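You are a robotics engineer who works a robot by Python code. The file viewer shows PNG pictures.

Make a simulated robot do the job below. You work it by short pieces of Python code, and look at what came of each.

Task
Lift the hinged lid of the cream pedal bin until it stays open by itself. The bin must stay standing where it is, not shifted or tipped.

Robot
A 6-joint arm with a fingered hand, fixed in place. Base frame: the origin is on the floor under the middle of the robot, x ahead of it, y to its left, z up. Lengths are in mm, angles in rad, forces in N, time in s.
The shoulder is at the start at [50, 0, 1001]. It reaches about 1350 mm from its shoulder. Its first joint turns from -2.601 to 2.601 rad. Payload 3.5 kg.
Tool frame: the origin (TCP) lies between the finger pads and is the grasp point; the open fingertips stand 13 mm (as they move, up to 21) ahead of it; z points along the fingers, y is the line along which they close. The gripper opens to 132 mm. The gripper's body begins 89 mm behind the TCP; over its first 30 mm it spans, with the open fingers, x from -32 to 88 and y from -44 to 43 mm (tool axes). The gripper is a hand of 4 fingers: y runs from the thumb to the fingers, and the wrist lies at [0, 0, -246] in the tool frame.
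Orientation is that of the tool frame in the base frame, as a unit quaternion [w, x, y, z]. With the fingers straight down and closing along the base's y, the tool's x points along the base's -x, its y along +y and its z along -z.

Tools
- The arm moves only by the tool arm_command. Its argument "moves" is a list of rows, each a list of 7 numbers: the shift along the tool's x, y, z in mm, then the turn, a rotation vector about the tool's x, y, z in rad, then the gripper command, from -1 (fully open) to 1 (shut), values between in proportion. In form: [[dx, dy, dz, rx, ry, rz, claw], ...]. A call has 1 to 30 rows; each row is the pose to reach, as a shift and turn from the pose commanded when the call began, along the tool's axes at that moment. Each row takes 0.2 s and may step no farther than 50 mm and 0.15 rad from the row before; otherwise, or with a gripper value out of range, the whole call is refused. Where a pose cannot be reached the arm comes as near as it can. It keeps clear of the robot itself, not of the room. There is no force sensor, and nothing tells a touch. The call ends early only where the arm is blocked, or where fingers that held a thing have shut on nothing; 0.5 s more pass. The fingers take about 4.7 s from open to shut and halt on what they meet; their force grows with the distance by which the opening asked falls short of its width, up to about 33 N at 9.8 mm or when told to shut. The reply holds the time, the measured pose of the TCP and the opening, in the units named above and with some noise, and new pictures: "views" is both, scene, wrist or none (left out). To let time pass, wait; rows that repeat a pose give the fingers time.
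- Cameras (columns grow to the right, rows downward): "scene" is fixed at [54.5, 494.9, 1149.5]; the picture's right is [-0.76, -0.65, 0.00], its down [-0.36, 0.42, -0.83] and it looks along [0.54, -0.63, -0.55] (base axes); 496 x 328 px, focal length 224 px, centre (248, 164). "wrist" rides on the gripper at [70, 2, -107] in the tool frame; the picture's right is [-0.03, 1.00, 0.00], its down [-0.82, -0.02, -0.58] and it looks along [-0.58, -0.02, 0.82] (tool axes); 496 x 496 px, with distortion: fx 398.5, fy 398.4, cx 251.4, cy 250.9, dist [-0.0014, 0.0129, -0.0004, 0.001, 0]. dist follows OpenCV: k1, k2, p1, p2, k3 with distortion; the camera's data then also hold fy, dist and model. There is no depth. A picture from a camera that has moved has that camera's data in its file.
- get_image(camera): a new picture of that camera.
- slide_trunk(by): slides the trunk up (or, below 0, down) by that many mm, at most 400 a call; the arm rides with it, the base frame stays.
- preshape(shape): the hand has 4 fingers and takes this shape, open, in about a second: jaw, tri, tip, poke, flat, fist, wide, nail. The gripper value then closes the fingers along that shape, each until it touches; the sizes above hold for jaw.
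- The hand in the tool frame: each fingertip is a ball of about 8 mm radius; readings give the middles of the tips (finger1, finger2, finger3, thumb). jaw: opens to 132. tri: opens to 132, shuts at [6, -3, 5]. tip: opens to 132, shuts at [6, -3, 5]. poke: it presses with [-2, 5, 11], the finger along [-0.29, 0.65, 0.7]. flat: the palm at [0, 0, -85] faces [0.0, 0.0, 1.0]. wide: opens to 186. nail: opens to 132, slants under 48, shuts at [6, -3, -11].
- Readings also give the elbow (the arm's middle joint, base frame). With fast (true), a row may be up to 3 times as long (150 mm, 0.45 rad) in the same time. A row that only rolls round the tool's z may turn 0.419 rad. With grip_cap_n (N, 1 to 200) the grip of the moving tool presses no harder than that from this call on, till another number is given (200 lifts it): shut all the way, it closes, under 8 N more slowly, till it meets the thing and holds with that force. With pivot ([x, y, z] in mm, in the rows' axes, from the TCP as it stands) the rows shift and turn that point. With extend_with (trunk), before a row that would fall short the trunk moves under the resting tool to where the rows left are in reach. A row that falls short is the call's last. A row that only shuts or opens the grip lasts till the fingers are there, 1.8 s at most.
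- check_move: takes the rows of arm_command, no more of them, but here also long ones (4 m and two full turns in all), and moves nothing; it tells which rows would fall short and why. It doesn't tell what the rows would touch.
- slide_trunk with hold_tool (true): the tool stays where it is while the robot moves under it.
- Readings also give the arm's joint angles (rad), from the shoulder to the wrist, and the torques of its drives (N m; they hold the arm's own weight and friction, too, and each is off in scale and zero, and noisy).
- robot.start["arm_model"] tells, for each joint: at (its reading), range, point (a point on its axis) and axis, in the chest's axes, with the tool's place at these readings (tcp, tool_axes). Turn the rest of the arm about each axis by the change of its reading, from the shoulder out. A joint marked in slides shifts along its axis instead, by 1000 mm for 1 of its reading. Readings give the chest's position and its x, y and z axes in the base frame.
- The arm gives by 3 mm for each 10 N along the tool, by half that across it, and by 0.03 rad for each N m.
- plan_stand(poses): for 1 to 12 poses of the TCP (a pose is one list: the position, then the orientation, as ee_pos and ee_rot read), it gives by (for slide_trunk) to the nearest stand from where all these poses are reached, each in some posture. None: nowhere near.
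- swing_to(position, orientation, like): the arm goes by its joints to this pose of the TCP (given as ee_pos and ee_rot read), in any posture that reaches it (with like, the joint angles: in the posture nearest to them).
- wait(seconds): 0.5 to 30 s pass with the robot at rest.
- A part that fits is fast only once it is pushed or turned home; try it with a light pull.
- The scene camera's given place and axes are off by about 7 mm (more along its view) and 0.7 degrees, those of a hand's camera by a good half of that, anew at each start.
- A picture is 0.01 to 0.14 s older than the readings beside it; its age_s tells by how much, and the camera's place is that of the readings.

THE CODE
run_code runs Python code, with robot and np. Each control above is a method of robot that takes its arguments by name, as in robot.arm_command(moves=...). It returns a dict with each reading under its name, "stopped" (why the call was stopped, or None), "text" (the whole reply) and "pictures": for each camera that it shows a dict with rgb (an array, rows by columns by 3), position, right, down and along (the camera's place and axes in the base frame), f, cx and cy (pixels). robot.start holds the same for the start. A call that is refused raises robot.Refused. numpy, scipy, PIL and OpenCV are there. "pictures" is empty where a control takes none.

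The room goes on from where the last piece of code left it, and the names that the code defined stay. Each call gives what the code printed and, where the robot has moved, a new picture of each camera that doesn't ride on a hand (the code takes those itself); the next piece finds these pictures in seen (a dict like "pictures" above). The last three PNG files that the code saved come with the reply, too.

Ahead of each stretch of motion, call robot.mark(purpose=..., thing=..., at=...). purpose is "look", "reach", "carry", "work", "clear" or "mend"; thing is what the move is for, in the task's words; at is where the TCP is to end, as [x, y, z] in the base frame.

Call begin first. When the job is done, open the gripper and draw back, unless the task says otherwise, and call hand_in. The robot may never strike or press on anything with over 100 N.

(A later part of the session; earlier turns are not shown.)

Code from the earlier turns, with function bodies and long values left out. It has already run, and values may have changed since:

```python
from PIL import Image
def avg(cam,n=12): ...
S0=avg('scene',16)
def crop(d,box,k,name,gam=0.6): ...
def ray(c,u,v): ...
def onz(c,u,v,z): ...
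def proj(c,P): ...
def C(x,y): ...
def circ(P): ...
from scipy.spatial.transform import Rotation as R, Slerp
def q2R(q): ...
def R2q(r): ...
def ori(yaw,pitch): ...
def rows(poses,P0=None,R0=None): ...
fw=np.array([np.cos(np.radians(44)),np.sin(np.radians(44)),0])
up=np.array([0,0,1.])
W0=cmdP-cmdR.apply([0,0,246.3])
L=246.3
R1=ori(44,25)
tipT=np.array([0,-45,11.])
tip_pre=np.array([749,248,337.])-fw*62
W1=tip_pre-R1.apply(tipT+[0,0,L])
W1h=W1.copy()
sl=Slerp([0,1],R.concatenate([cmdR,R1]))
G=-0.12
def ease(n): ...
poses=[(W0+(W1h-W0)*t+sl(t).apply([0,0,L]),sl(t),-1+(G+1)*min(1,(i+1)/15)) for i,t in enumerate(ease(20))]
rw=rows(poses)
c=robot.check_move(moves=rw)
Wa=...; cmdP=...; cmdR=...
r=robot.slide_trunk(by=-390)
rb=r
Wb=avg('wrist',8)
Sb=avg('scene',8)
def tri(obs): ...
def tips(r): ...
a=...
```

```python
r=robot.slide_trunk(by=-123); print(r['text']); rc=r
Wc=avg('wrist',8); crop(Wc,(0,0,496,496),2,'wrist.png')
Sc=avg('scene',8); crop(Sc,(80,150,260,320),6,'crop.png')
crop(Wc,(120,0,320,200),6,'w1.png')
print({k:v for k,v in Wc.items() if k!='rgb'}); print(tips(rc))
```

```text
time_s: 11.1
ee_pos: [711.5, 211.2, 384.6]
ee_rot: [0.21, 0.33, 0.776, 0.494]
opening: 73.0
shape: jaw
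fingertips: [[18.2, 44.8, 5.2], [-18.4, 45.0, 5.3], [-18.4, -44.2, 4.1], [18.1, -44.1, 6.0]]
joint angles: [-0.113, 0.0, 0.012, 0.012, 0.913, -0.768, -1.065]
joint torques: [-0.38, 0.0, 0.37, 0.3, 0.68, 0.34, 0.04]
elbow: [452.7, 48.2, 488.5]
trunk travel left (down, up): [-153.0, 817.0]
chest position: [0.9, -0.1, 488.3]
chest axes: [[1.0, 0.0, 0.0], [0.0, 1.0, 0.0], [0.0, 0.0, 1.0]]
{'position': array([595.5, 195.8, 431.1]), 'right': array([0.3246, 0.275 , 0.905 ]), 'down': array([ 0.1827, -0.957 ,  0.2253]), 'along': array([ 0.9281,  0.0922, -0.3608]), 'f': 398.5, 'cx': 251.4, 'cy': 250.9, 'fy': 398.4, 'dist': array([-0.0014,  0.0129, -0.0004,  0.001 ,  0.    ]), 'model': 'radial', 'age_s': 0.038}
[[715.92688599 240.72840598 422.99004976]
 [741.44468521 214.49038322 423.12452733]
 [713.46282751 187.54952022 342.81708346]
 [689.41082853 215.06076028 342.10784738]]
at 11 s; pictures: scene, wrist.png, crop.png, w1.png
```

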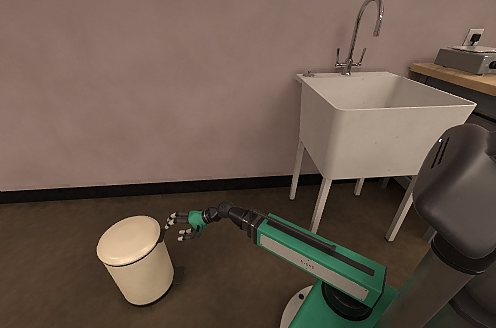

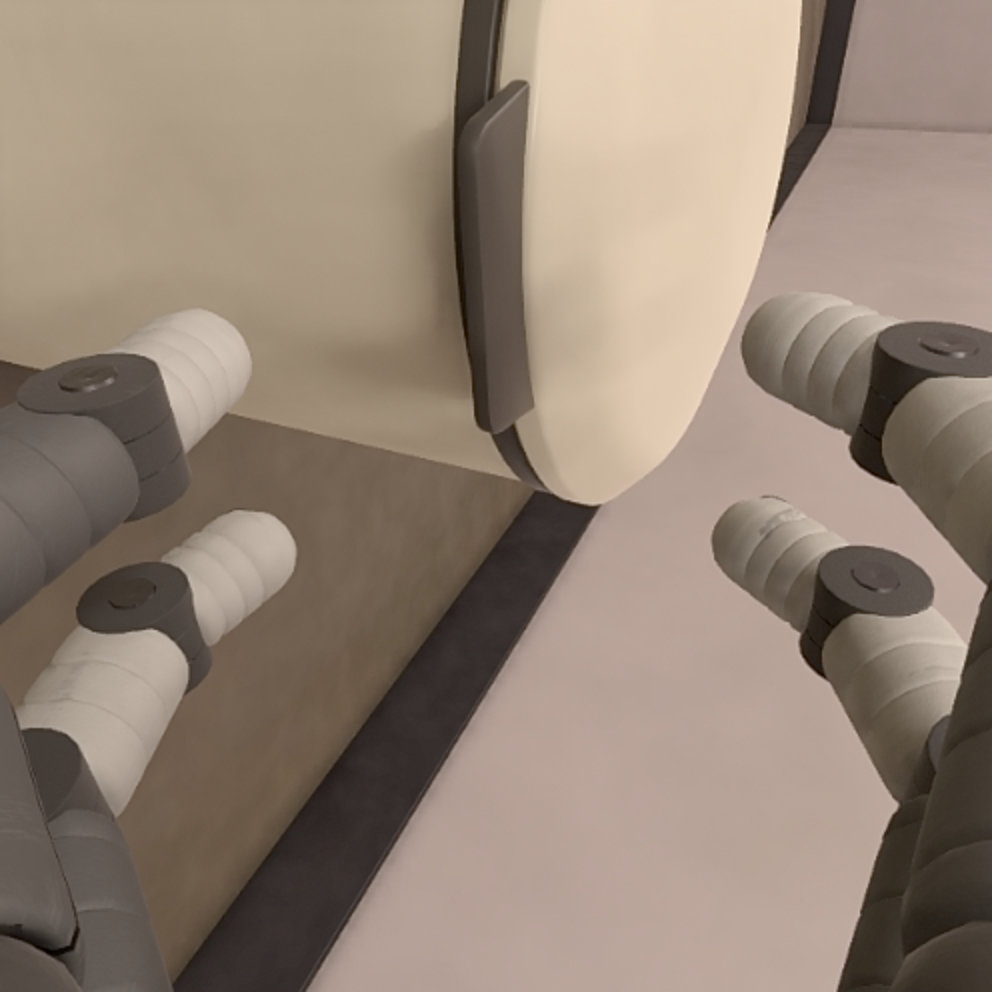

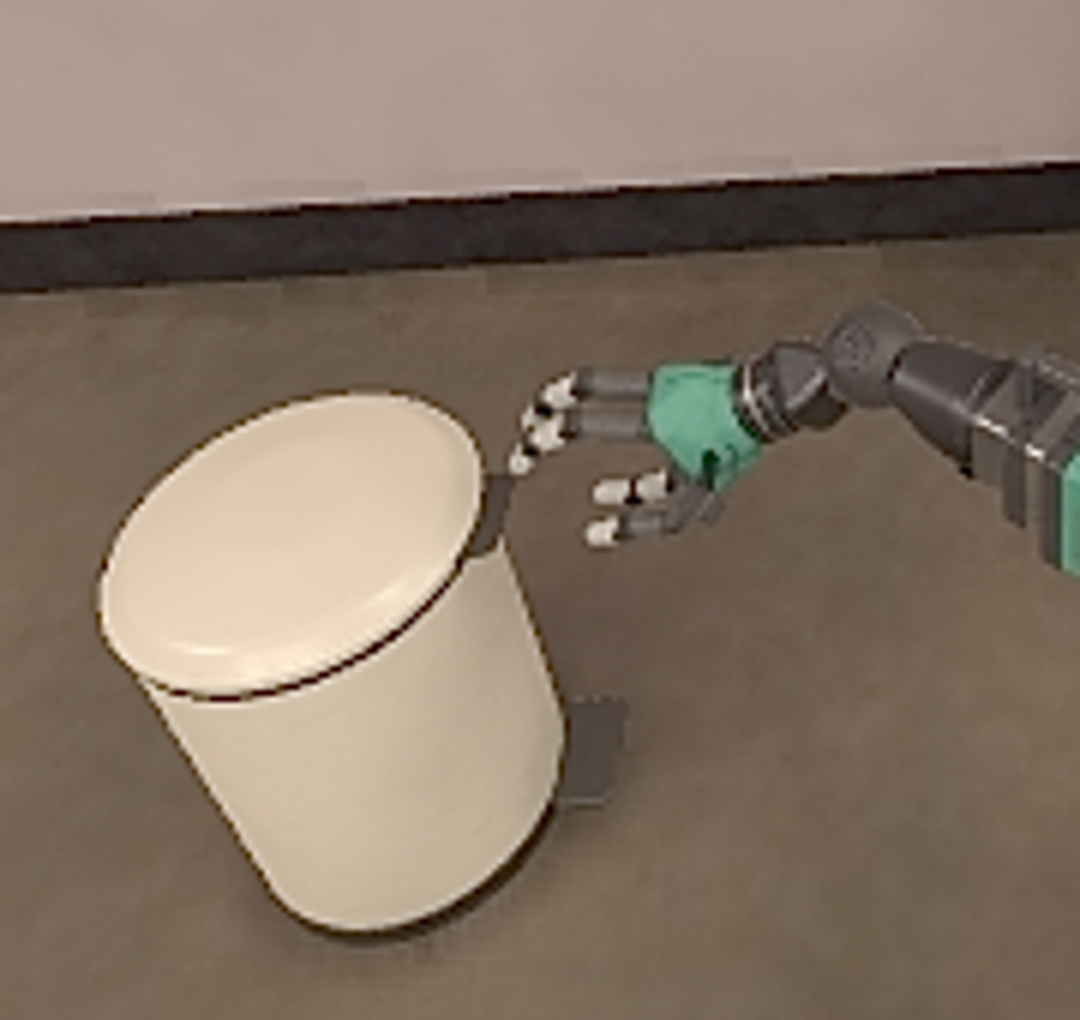

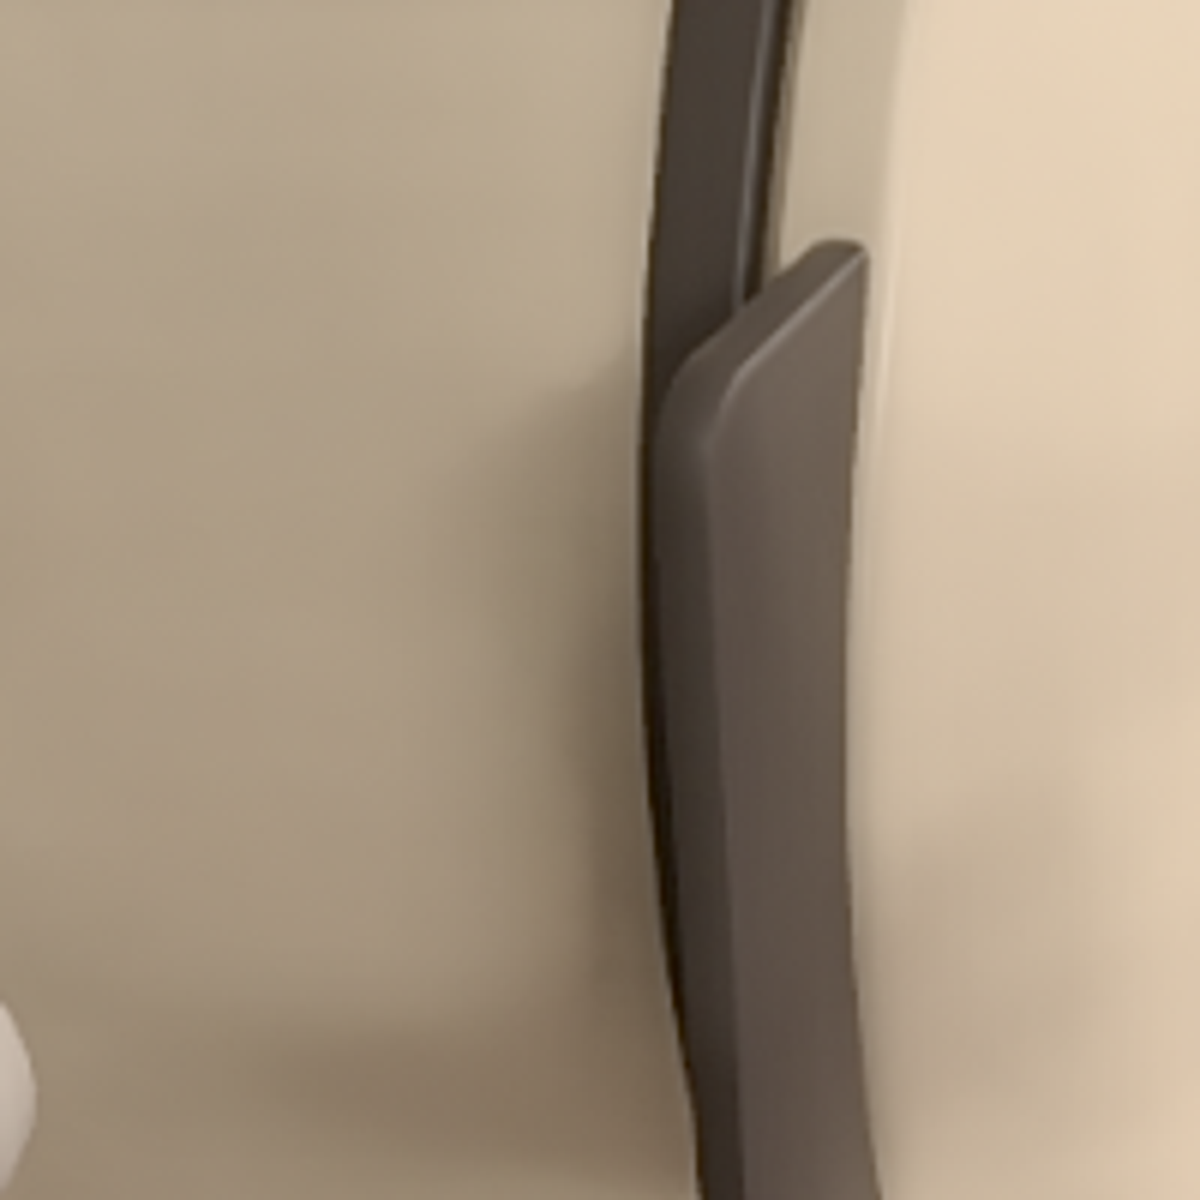

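```python
B=lambda x,y:(Wb,x/6,y/6)
Cc=lambda x,y:(Wc,120+x/6,y/6)
print('inner top left',tri([B(298,207),Cc(866,252)]))
print('outer top left',tri([B(102,318),Cc(718,400)]))
print('outer right',tri([B(325,1045),(Wc,244,216)]))
print('hinge end', [onz(Wa,4,58.5,z) for z in (345,355,365)])
from scipy.ndimage import map_coordinates
from scipy.optimize import least_squares
def gray(c): return c['rgb'].mean(2)
def edge(c,p,d,half=4,sign=0):
    d=np.array(d,float); d/=np.linalg.norm(d); t=np.arange(-half,half+.01,.1)
    pts=np.array(p)+t[:,None]*d
    g=map_coordinates(gray(c),[pts[:,1]-.5,pts[:,0]-.5],order=3,mode='nearest'); gr=np.gradient(g)
    k=np.argmax(np.abs(gr) if sign==0 else sign*gr); return pts[k]
# tab/lid meeting curve, band lower edge, tab's lower outer edge
tl_b=[edge(Wb,(x/6,y/6),(1,0),3,1) for x,y in [(303,260),(318,380),(345,520),(385,680),(435,820),(485,920)]]
tl_c=[edge(Wc,(x/2,y/2),(1,0),3,1) for x,y in [(528,100),(525,160),(522,230),(523,300),(527,360),(532,400)]]
bl_b=[edge(Wb,(x/6,y/6),(1,0),3,-1) for x,y in [(162,15),(164,90),(168,160),(173,225)]]
bl_c=[edge(Wc,(x/2,y/2),(1,0),3,-1) for x,y in [(464,6),(459,50),(455,100),(453,160),(455,240),(500,450),(515,472)]]
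te_b=[edge(Wb,(x/6,y/6),(1,0),3,-1) for x,y in [(75,420),(120,545),(180,700),(240,860),(285,980)]]
te_c=[edge(Wc,(x/2,y/2),(1,0),3,-1) for x,y in [(470,370),(473,390),(475,410)]]
for z in (352,356,360,364):
    print(z,'tl',circ(np.array([onz(Wb,*p,z) for p in tl_b]+[onz(Wc,*p,z) for p in tl_c])))
for z in (338,342,346,350):
    print(z,'bl',circ(np.array([onz(Wb,*p,z) for p in bl_b]+[onz(Wc,*p,z) for p in bl_c])))
f45=np.array([1,1,0])/2**.5
for z in (350,353,356,359):
    print(z,'te',np.round([onz(Wb,*p,z)@f45 for p in te_b]+[onz(Wc,*p,z)@f45 for p in te_c],1))
# lid outline from above
lo_b=[edge(Wb,(x/2,y/2),d,4,-1) for (x,y),d in [((510,10),(1,0)),((515,90),(1,0)),((508,180),(1,.1)),((487,270),(1,.3)),((450,355),(1,.6)),((390,418),(.6,1)),((325,439),(0,1)),((260,425),(-.4,1))]]
lo_a=[edge(Wa,(x/7,y/7),(1,0),2,-1) for x,y in [(22,480),(23,540),(14,630)]]
for z in (356,360,364,368):
    print(z,'lo',circ(np.array([onz(Wb,*p,z) for p in lo_b]+[onz(Wb,*p,360) for p in tl_b])), [onz(Wa,*p,z).round(0) for p in lo_a])
```

```text
inner top left (array([735.4, 295.2, 356.6]), [array([-0.2, -0.9]), array([-0. ,  1.2])])
outer top left (array([723.6, 276.2, 355.7]), [array([-0.2, -1. ]), array([-0. ,  1.2])])
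outer right (array([766. , 228.2, 356.3]), [array([-0.1,  0.3]), array([ 0.1, -0.4])])
hinge end [array([968.30404532, 419.8818078 , 345.        ]), array([962.05877983, 416.15069359, 355.        ]), array([955.81351433, 412.41957938, 365.        ])]
352 tl (array([792.77491425, 296.36755058]), np.float64(44.93405052517504), array([ 6.7,  2.9, -0.5, -1.7,  0. ,  3.6,  1.9, -3.7, -8.2, -8.1, -1.8,
        5.9]))
356 tl (array([831.89616525, 338.65480436]), np.float64(103.73410816407079), array([ 0.9,  0.7,  0.3,  0.4,  0.5,  1. , -0.3, -0.6, -1.1, -1.4, -0.6,
        0.2]))
360 tl (array([788.96135839, 299.20758959]), np.float64(53.94894003516515), array([ 0.4, -2.2, -4.4, -4.7, -2.9,  0.2,  5.1,  2.2, -0.3, -1. ,  1.5,
        5. ]))
364 tl (array([753.63358692, 268.24822595]), np.float64(23.72310889688294), array([  5.1,  -3.6, -13.8, -16.1,  -4.4,   6. ,  10.4,   2.3,  -6.2,
        -8.1,   0.4,   9.9]))
338 bl (array([848.51172976, 354.7236421 ]), np.float64(125.2589614856926), array([ 0.1,  0.3,  0.2,  0.5, -0.4, -0.4, -0.1, -0. , -0.2, -0.1,  0.1]))
342 bl (array([828.32484675, 332.4387957 ]), np.float64(103.17591704890819), array([-0.8, -1.3, -2. , -2.2,  2.7,  1.9,  1.4,  0.5, -0.7, -0.5,  0.8]))
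346 bl (array([803.98521352, 306.73730952]), np.float64(77.94695699384741), array([-0.4, -2.2, -4. , -5.1,  6.2,  4.1,  2.1, -0.2, -3. , -1. ,  2.6]))
350 bl (array([783.32317279, 287.15153523]), np.float64(60.71909234168541), array([ 0.8, -2.3, -5.3, -7.7,  9. ,  5.7,  2.3, -1.6, -6.2, -1.5,  4.6]))
350 te [705.  705.1 705.  705.1 705.  707.7 707.9 708.3]
353 te [702.9 703.  702.9 703.  702.8 702.2 702.4 702.8]
356 te [700.7 700.9 700.7 700.8 700.7 696.7 696.9 697.2]
359 te [698.6 698.7 698.6 698.7 698.5 691.2 691.4 691.7]
356 lo (array([849.87869984, 361.54878324]), np.float64(135.5819700237986), array([-3.9,  0.1,  3.3,  3. , -1. , -2.8, -1.5,  0.3, -0.5,  0. ,  0.3,
        0.8,  0.8,  0.9])) [array([965., 402., 356.]), array([969., 392., 356.]), array([973., 374., 356.])]
360 lo (array([847.04808802, 357.71997714]), np.float64(131.1728053998089), array([-3. ,  0.3,  3. ,  2.3, -1.6, -2.8, -0.9,  1.7, -0.5, -0.1,  0.1,
        0.5,  0.5,  0.5])) [array([962., 401., 360.]), array([966., 390., 360.]), array([971., 373., 360.])]
364 lo (array([844.20921097, 353.89425605]), np.float64(126.78443163942359), array([-2.1,  0.5,  2.6,  1.5, -2.2, -2.8, -0.2,  3.1, -0.6, -0.2, -0.2,
        0.1,  0.1,  0.2])) [array([960., 399., 364.]), array([964., 389., 364.]), array([968., 372., 364.])]
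368 lo (array([841.36040434, 350.07199171]), np.float64(122.4188969662068), array([-1.2,  0.8,  2.2,  0.8, -2.8, -2.9,  0.5,  4.5, -0.6, -0.4, -0.4,
       -0.2, -0.3, -0.2])) [array([957., 398., 368.]), array([961., 388., 368.]), array([965., 371., 368.])]
at 11 s; pictures: none, as the robot has not moved
```

```python
cmdP=cmdP-up*513
Wz=(cmdP-cmdR.apply([0,0,L]))[2]; print(cmdP,Wz)
tipT=np.array([0,-44.2,5.]); arm=tipT+[0,0,L]
print('tip now',cmdP+cmdR.apply(tipT))
l45=np.array([-1,1,0])/2**.5
def pose_tip(T,yaw=45,g=G):
    el=np.degrees(np.arcsin((Wz-T[2])/np.linalg.norm(arm)))
    pitch=el-np.degrees(np.arctan2(-arm[1],arm[2]))
    Q=ori(yaw,pitch); return (T-Q.apply(tipT),Q,g)
def go(poses,purpose,thing='lid of the cream pedal bin',at=None):
    global cmdP,cmdR
    rw=rows(poses); c=robot.check_move(moves=rw)
    if 'would fall short' in c: print(c['text']); return None
    robot.mark(purpose=purpose,thing=thing,at=[float(x) for x in (poses[-1][0] if at is None else at)])
    r=robot.arm_command(moves=rw); print(r['text']); cmdP,cmdR=poses[-1][:2]
    t=tips(r)[2:].mean(0); print('lower tips s,l,z',round(t@f45,1),round(t@l45,1),round(t[2],1)); return r
T0=cmdP+cmdR.apply(tipT); LAT=-347.
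T1=714.5*f45+LAT*l45+338*up
poses=[]
for t in ease(7):
    T=T0+(T1-T0)*t; T[2]=T0[2]+(T1[2]-T0[2])*min(1,t*2); poses.append(pose_tip(T,44+t))
# check the whole lift before going in
Hs,Hz,RHO=978.,350.,263.
def arc(a,rho=None): 
    rho=RHO if rho is None else rho; a=np.radians(a); return (Hs-rho*np.cos(a))*f45+LAT*l45+(Hz+rho*np.sin(a))*up
c=robot.check_move(moves=rows(poses+[pose_tip(arc(a)) for a in range(0,106,5)])); print(c['text'])
if 'would fall short' not in c:
    rd=go(poses,'reach')
    Wd=avg('wrist',6); crop(Wd,(0,0,496,496),2,'wrist.png')
    Sd=avg('scene',6); crop(Sd,(60,150,240,320),6,'crop.png')
```

```text
[710.90983261 211.21675292 383.10862953] 487.1995074009852
tip now [700.73247771 201.38859554 340.93673404]
every row is in reach
fingertips at the last pose, as now bent (base frame): [[936.0, 469.0, 675.0], [962.0, 443.0, 675.0], [1000.0, 481.0, 604.0], [975.0, 507.0, 603.0]]
time_s: 12.9
ee_pos: [763.9, 270.6, 378.9]
ee_rot: [0.202, 0.325, 0.784, 0.489]
opening: 73.0
shape: jaw
fingertips: [[18.2, 44.8, 5.2], [-18.4, 45.0, 5.3], [-18.4, -44.2, 4.1], [18.1, -44.1, 6.0]]
joint angles: [-0.202, 0.0, 0.044, 0.044, 0.843, -0.723, -0.983]
joint torques: [0.04, -0.01, -0.36, -0.26, 0.73, 0.45, 0.0]
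elbow: [508.3, 96.5, 490.1]
joints allow a turn about the tool's z of: [4.014, -1.92]
trunk travel left (down, up): [-153.0, 817.0]
chest position: [0.9, -0.1, 488.5]
chest axes: [[1.0, 0.0, 0.0], [0.0, 1.0, 0.0], [0.0, 0.0, 1.0]]
lower tips s,l,z 716.6 -348.9 337.0
at 13 s; pictures: scene, wrist.png, crop.png
```

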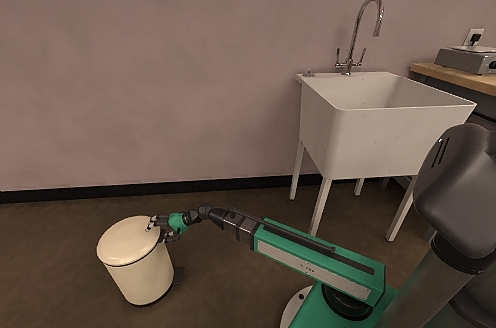

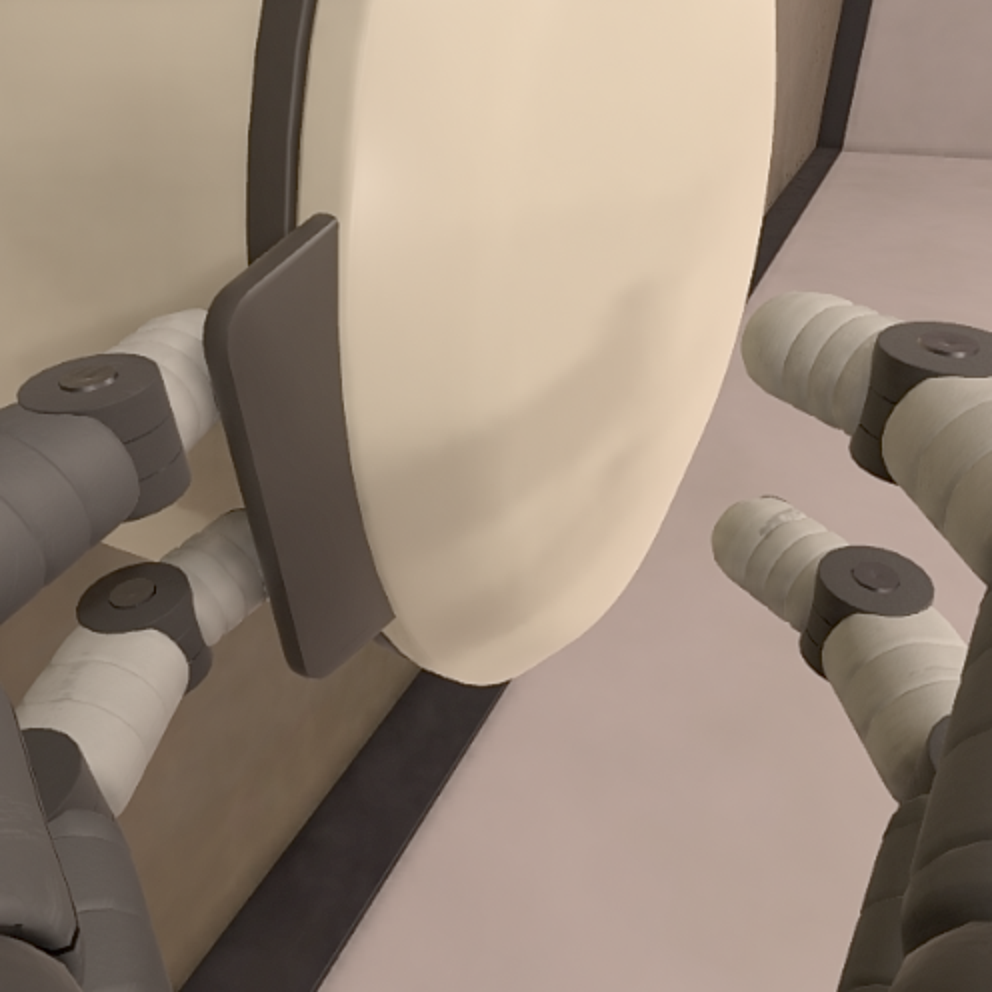

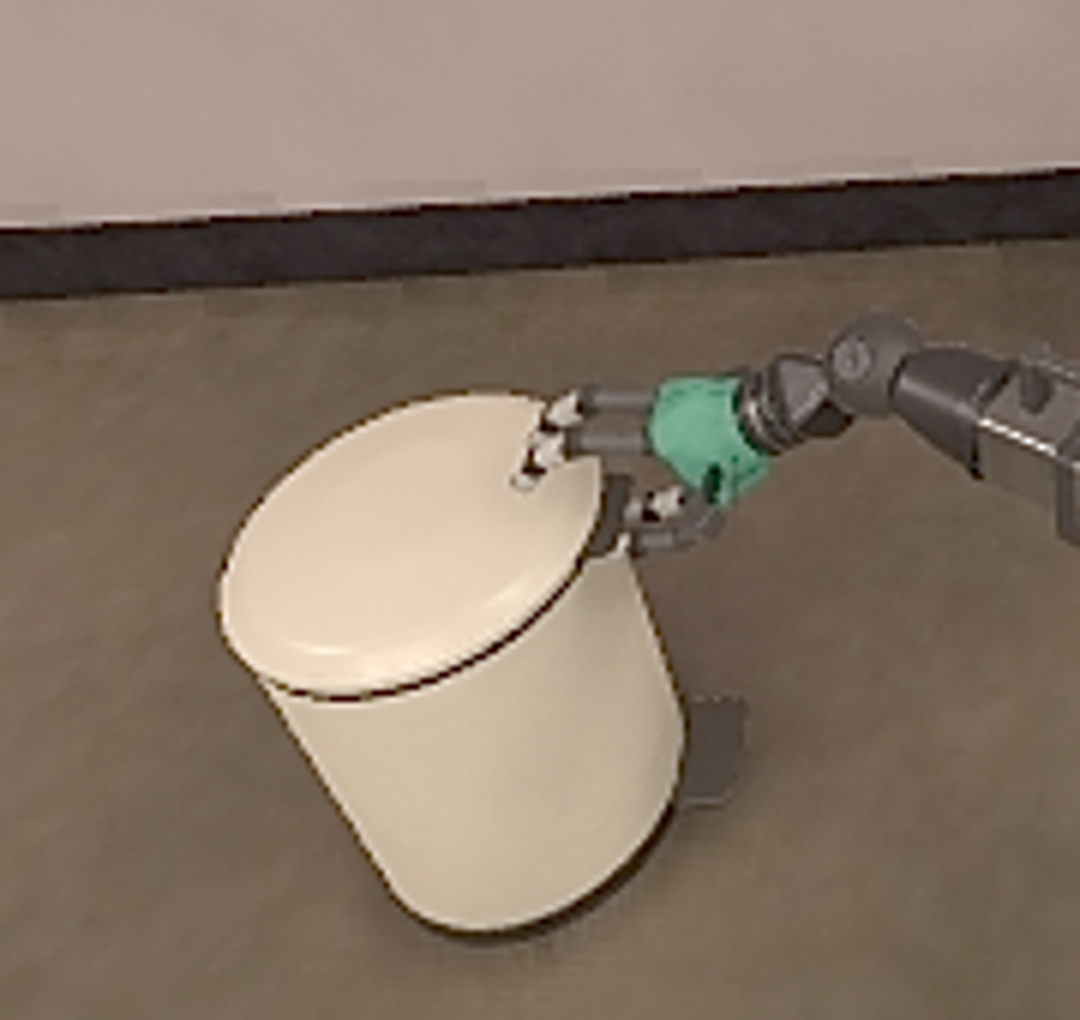

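```python
print('corner',tri([B(298,207),Cc(866,252),(Wd,168,108.5)]))
a0=np.degrees(np.arctan2(338-Hz,Hs-714.5))
poses=[pose_tip(arc(a0+(45-a0)*t,263.8)) for t in ease(18)]
re_=go(poses,'work')
We=avg('wrist',6); crop(We,(0,0,496,496),2,'wrist.png')
Se=avg('scene',6); crop(Se,(50,150,230,320),6,'crop.png')
```

```text
corner (array([735.6, 295.8, 355.9]), [array([-0.4, -1.6]), array([-0.9,  0.3]), array([1.7, 2.4])])
time_s: 17.0
ee_pos: [792.2, 299.4, 575.6]
ee_rot: [0.317, 0.217, 0.523, 0.761]
opening: 73.0
shape: jaw
fingertips: [[18.2, 44.8, 5.2], [-18.4, 45.0, 5.3], [-18.1, -44.6, 4.6], [18.1, -44.1, 6.0]]
joint angles: [-0.234, 0.0, 0.058, 0.058, 2.203, -0.648, -2.1]
joint torques: [0.11, 0.0, 0.17, 0.11, 0.84, -0.54, -0.03]
elbow: [531.4, 114.9, 488.3]
joints allow a turn about the tool's z of: [5.061, -0.873]
trunk travel left (down, up): [-153.0, 817.0]
chest position: [0.9, -0.1, 488.6]
chest axes: [[1.0, 0.0, 0.0], [0.0, 1.0, 0.0], [0.0, 0.0, 1.0]]
lower tips s,l,z 792.7 -348.6 536.1
at 17 s; pictures: scene, wrist.png, crop.png
```

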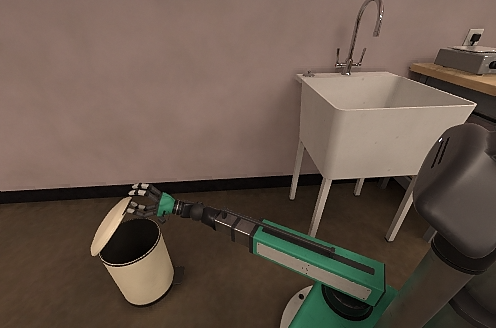

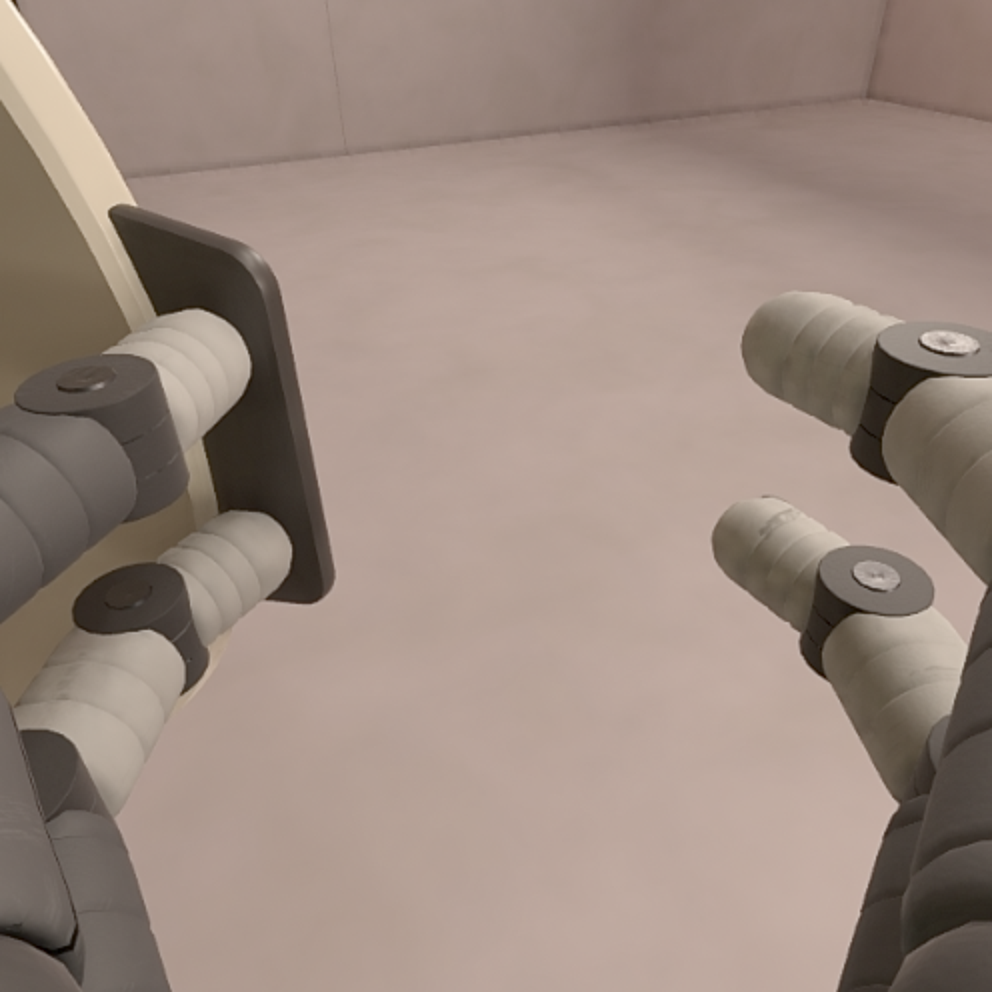

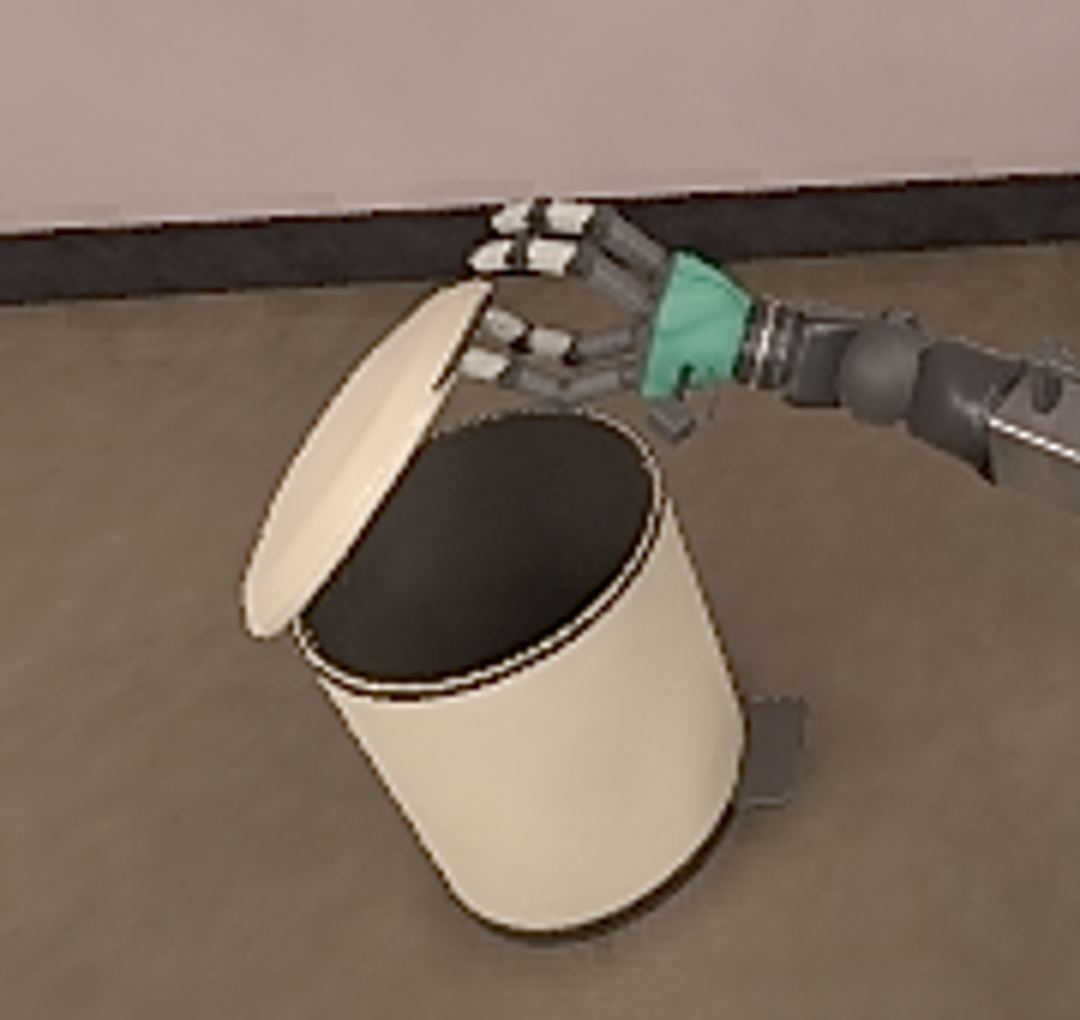

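```python
def onplane(c,u,v,n,d0):
    d=ray(c,u,v); return c['position']+d*(d0-c['position']@n)/(d@n)
def slz(P): return np.round([P@f45,P@l45,P[2]],1)
def lidrep(W,r,pts,th):
    t=tips(r)[2:].mean(0); th=np.radians(th); n=f45*np.sin(th)+up*np.cos(th); e=-f45*np.cos(th)+up*np.sin(th)
    for nm,(u,v),off in pts:
        P=onplane(W,u/2,v/2,n,t@n+off); print(nm,slz(P),'radial from tip',round((P-t)@e,1),'rho',round(np.hypot(P@f45-Hs,P[2]-Hz),1))
lidrep(We,re_,[('inner left',(110,213),7),('edge a',(272,320),7),('edge b',(298,450),7),('edge c',(322,570),7),('right side',(290,602),7),('left side',(200,245),7)],46)
crop(We,(30,80,200,320),5,'w1.png',0.45)
print(np.abs(gray(Se)-gray(S0))[275:310,115:185].max())
```

```text
inner left [ 809.1 -310.3  529.2] radial from tip -16.3 rho 246.3
edge a [ 790.7 -323.5  548.3] radial from tip 10.2 rho 272.8
edge b [ 790.7 -346.3  548.3] radial from tip 10.2 rho 272.7
edge c [ 790.8 -372.4  548.2] radial from tip 10.1 rho 272.7
right side [ 797.4 -383.6  541.3] radial from tip 0.5 rho 263.1
left side [ 797.9 -313.4  540.8] radial from tip -0.2 rho 262.4
28.562499999999996
at 17 s; pictures: w1.png
```

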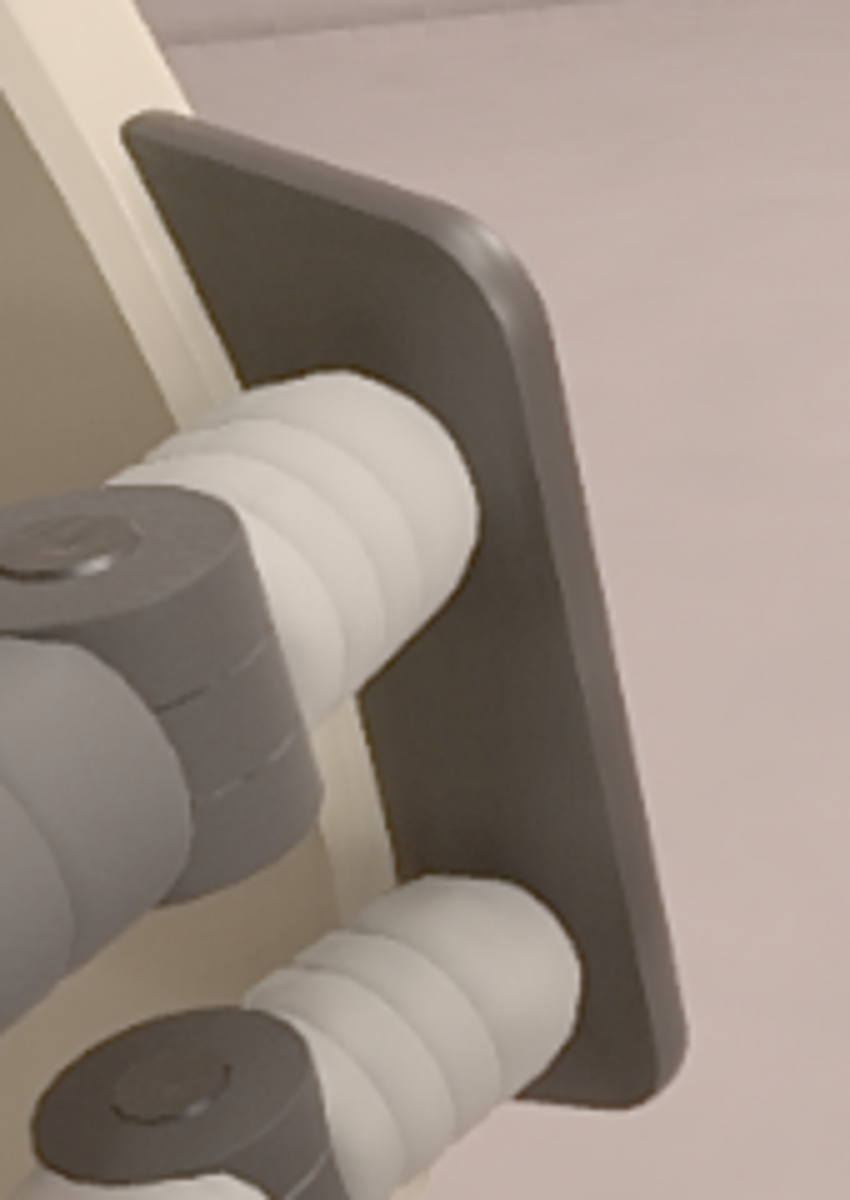

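```python
poses=[pose_tip(arc(45+(87-45)*t,263.8-4.8*t)) for t in ease(16)]
rf=go(poses,'work')
Wf=avg('wrist',4); crop(Wf,(0,0,496,496),2,'wrist.png')
Sf=avg('scene',6); crop(Sf,(40,150,220,320),6,'crop.png')
```

```text
time_s: 20.4
ee_pos: [907.4, 414.0, 640.8]
ee_rot: [0.347, 0.166, 0.403, 0.83]
opening: 74.2
shape: jaw
fingertips: [[18.2, 44.8, 5.2], [-18.4, 45.0, 5.3], [-18.1, -44.6, 4.6], [18.0, -44.6, 5.6]]
joint angles: [-0.368, 0.0, 0.147, 0.147, 2.669, -0.768, -2.525]
joint torques: [-0.27, -0.01, -0.44, -0.3, 0.52, -0.54, -0.01]
elbow: [675.1, 243.6, 487.5]
joints allow a turn about the tool's z of: [5.411, -0.349]
trunk travel left (down, up): [-153.0, 817.0]
chest position: [0.9, -0.1, 487.8]
chest axes: [[1.0, 0.0, 0.0], [0.0, 1.0, 0.0], [0.0, 0.0, 1.0]]
lower tips s,l,z 966.0 -349.2 609.0
at 20 s; pictures: scene, wrist.png, crop.png
```

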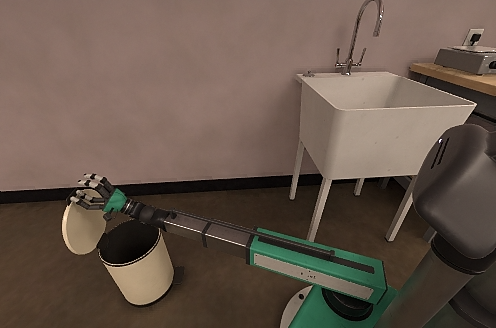

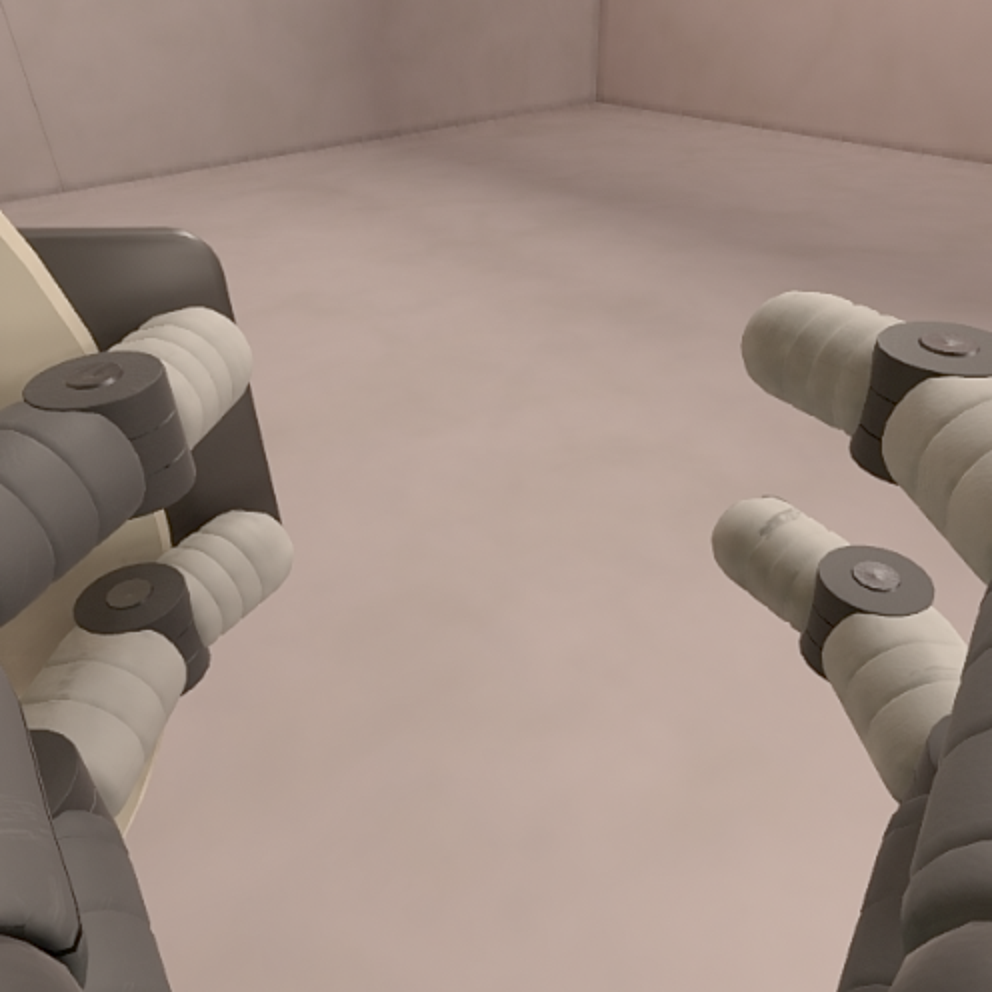

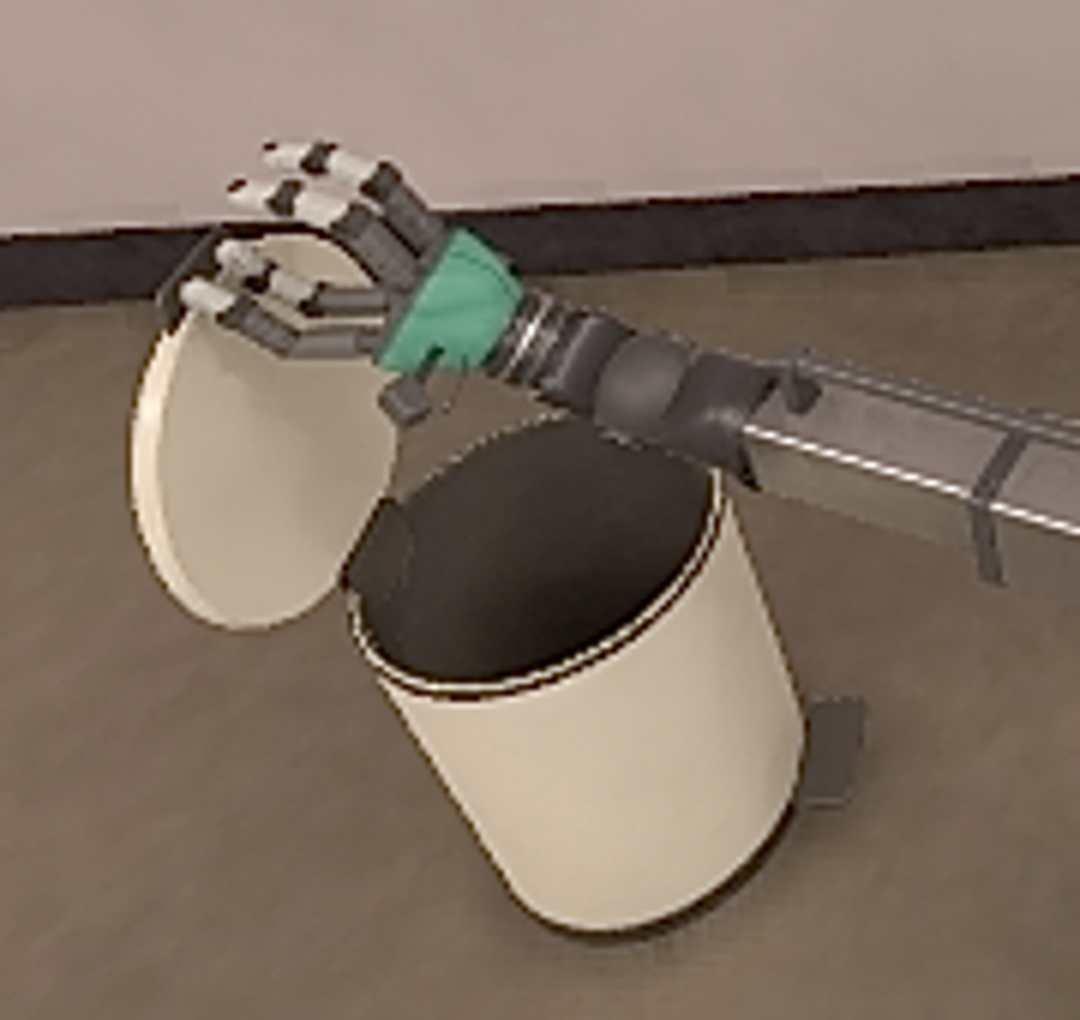

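```python
Wg=avg('wrist',6); crop(Wg,(0,90,180,300),5,'w1.png',0.5)
print(np.abs(gray(Wg)-gray(Wf)).max())
lidrep(Wg,rf,[('left side',(40,240),7),('left side',(160,240),7),('edge a',(230,295),7),('edge b',(268,465),7)],88)
for p in [(40,240),(160,240)]: print(slz(onplane(Wg,p[0]/2,p[1]/2,l45,-312.5)))
```

```text
3.3888888888888857
left side [ 973.6 -309.8  592.6] radial from tip -16.7 rho 242.6
left side [ 973.1 -312.8  607.7] radial from tip -1.5 rho 257.7
edge a [ 972.8 -323.1  615.9] radial from tip 6.7 rho 265.9
edge b [ 972.8 -355.   615.7] radial from tip 6.5 rho 265.8
[ 983.8 -312.5  594. ]
[ 971.9 -312.5  607.4]
at 20 s; pictures: w1.png
```

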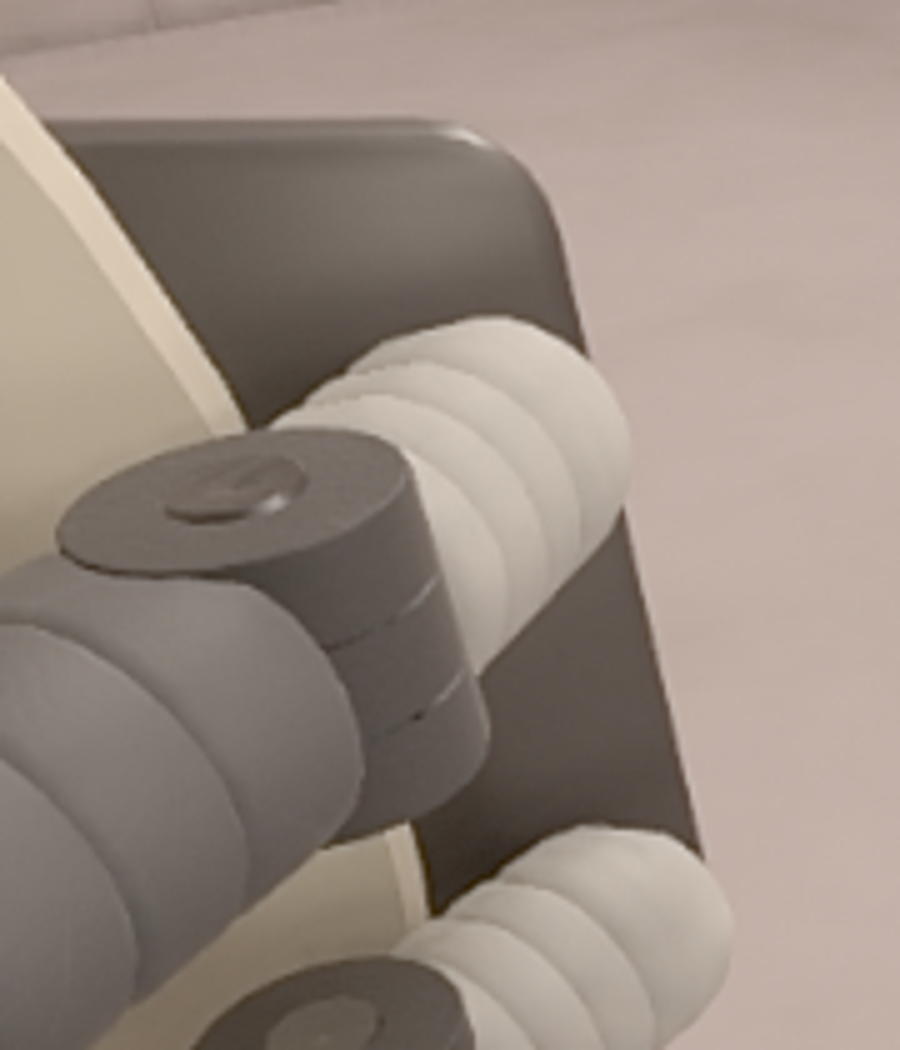

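```python
from PIL import ImageDraw
def lidpts(P_slz,th,hs,hz):
    P=np.array(P_slz,float); th=np.radians(th); n=f45*np.sin(th)+up*np.cos(th); e=-f45*np.cos(th)+up*np.sin(th)
    return hs*f45+hz*up+P[:,1:2]*l45+(hs-P[:,0:1])*e+(P[:,2:3]-hz)*n
ph=np.linspace(0,2*np.pi,200)
def ring(r,z,cs=850.5,cl=-348.5): return np.c_[cs+r*np.cos(ph),cl+r*np.sin(ph),np.full_like(ph,z)]
tabm=np.array([[729,-311,353],[704,-314.5,353],[702.5,-320,353],[702.5,-376,353],[704,-382,353],[729,-385.5,353]])
def overlay(c,box,k,name,curves,off=(0,0),gam=.6):
    crop(c,box,k,name,gam); im=Image.open(name); d=ImageDraw.Draw(im)
    for P,col in curves:
        P=P[(P-c['position'])@c['along']>40]
        uv=(proj(c,P)+off-box[:2])*k; d.line([tuple(x) for x in uv],fill=col,width=1)
    im.save(name)
print((proj(Sf,tips(rf))-[50,165])*8)
cur=[(lidpts(ring(125,348),0,970,350),'white')]
for th,col in ((90,'red'),(100,'cyan')):
    cur+=[(lidpts(ring(126,349),th,970,350),col),(lidpts(tabm,th,970,350),col)]
overlay(Sf,(50,165,190,315),8,'o1.png',cur,(0.4,-0.8))
overlay(Wg,(0,0,496,496),2,'o2.png',cur[1:])
overlay(We,(0,0,496,496),2,'o3.png',[(lidpts(ring(126,349),47.4,970,350),'red'),(lidpts(tabm,47.4,970,350),'red')])
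```

```text
[[244.53566285 134.0840156 ]
 [289.98324463  82.31159746]
 [227.30944687 210.76402292]
 [179.62282566 262.99133892]]
at 20 s; pictures: o1.png, o2.png, o3.png
```

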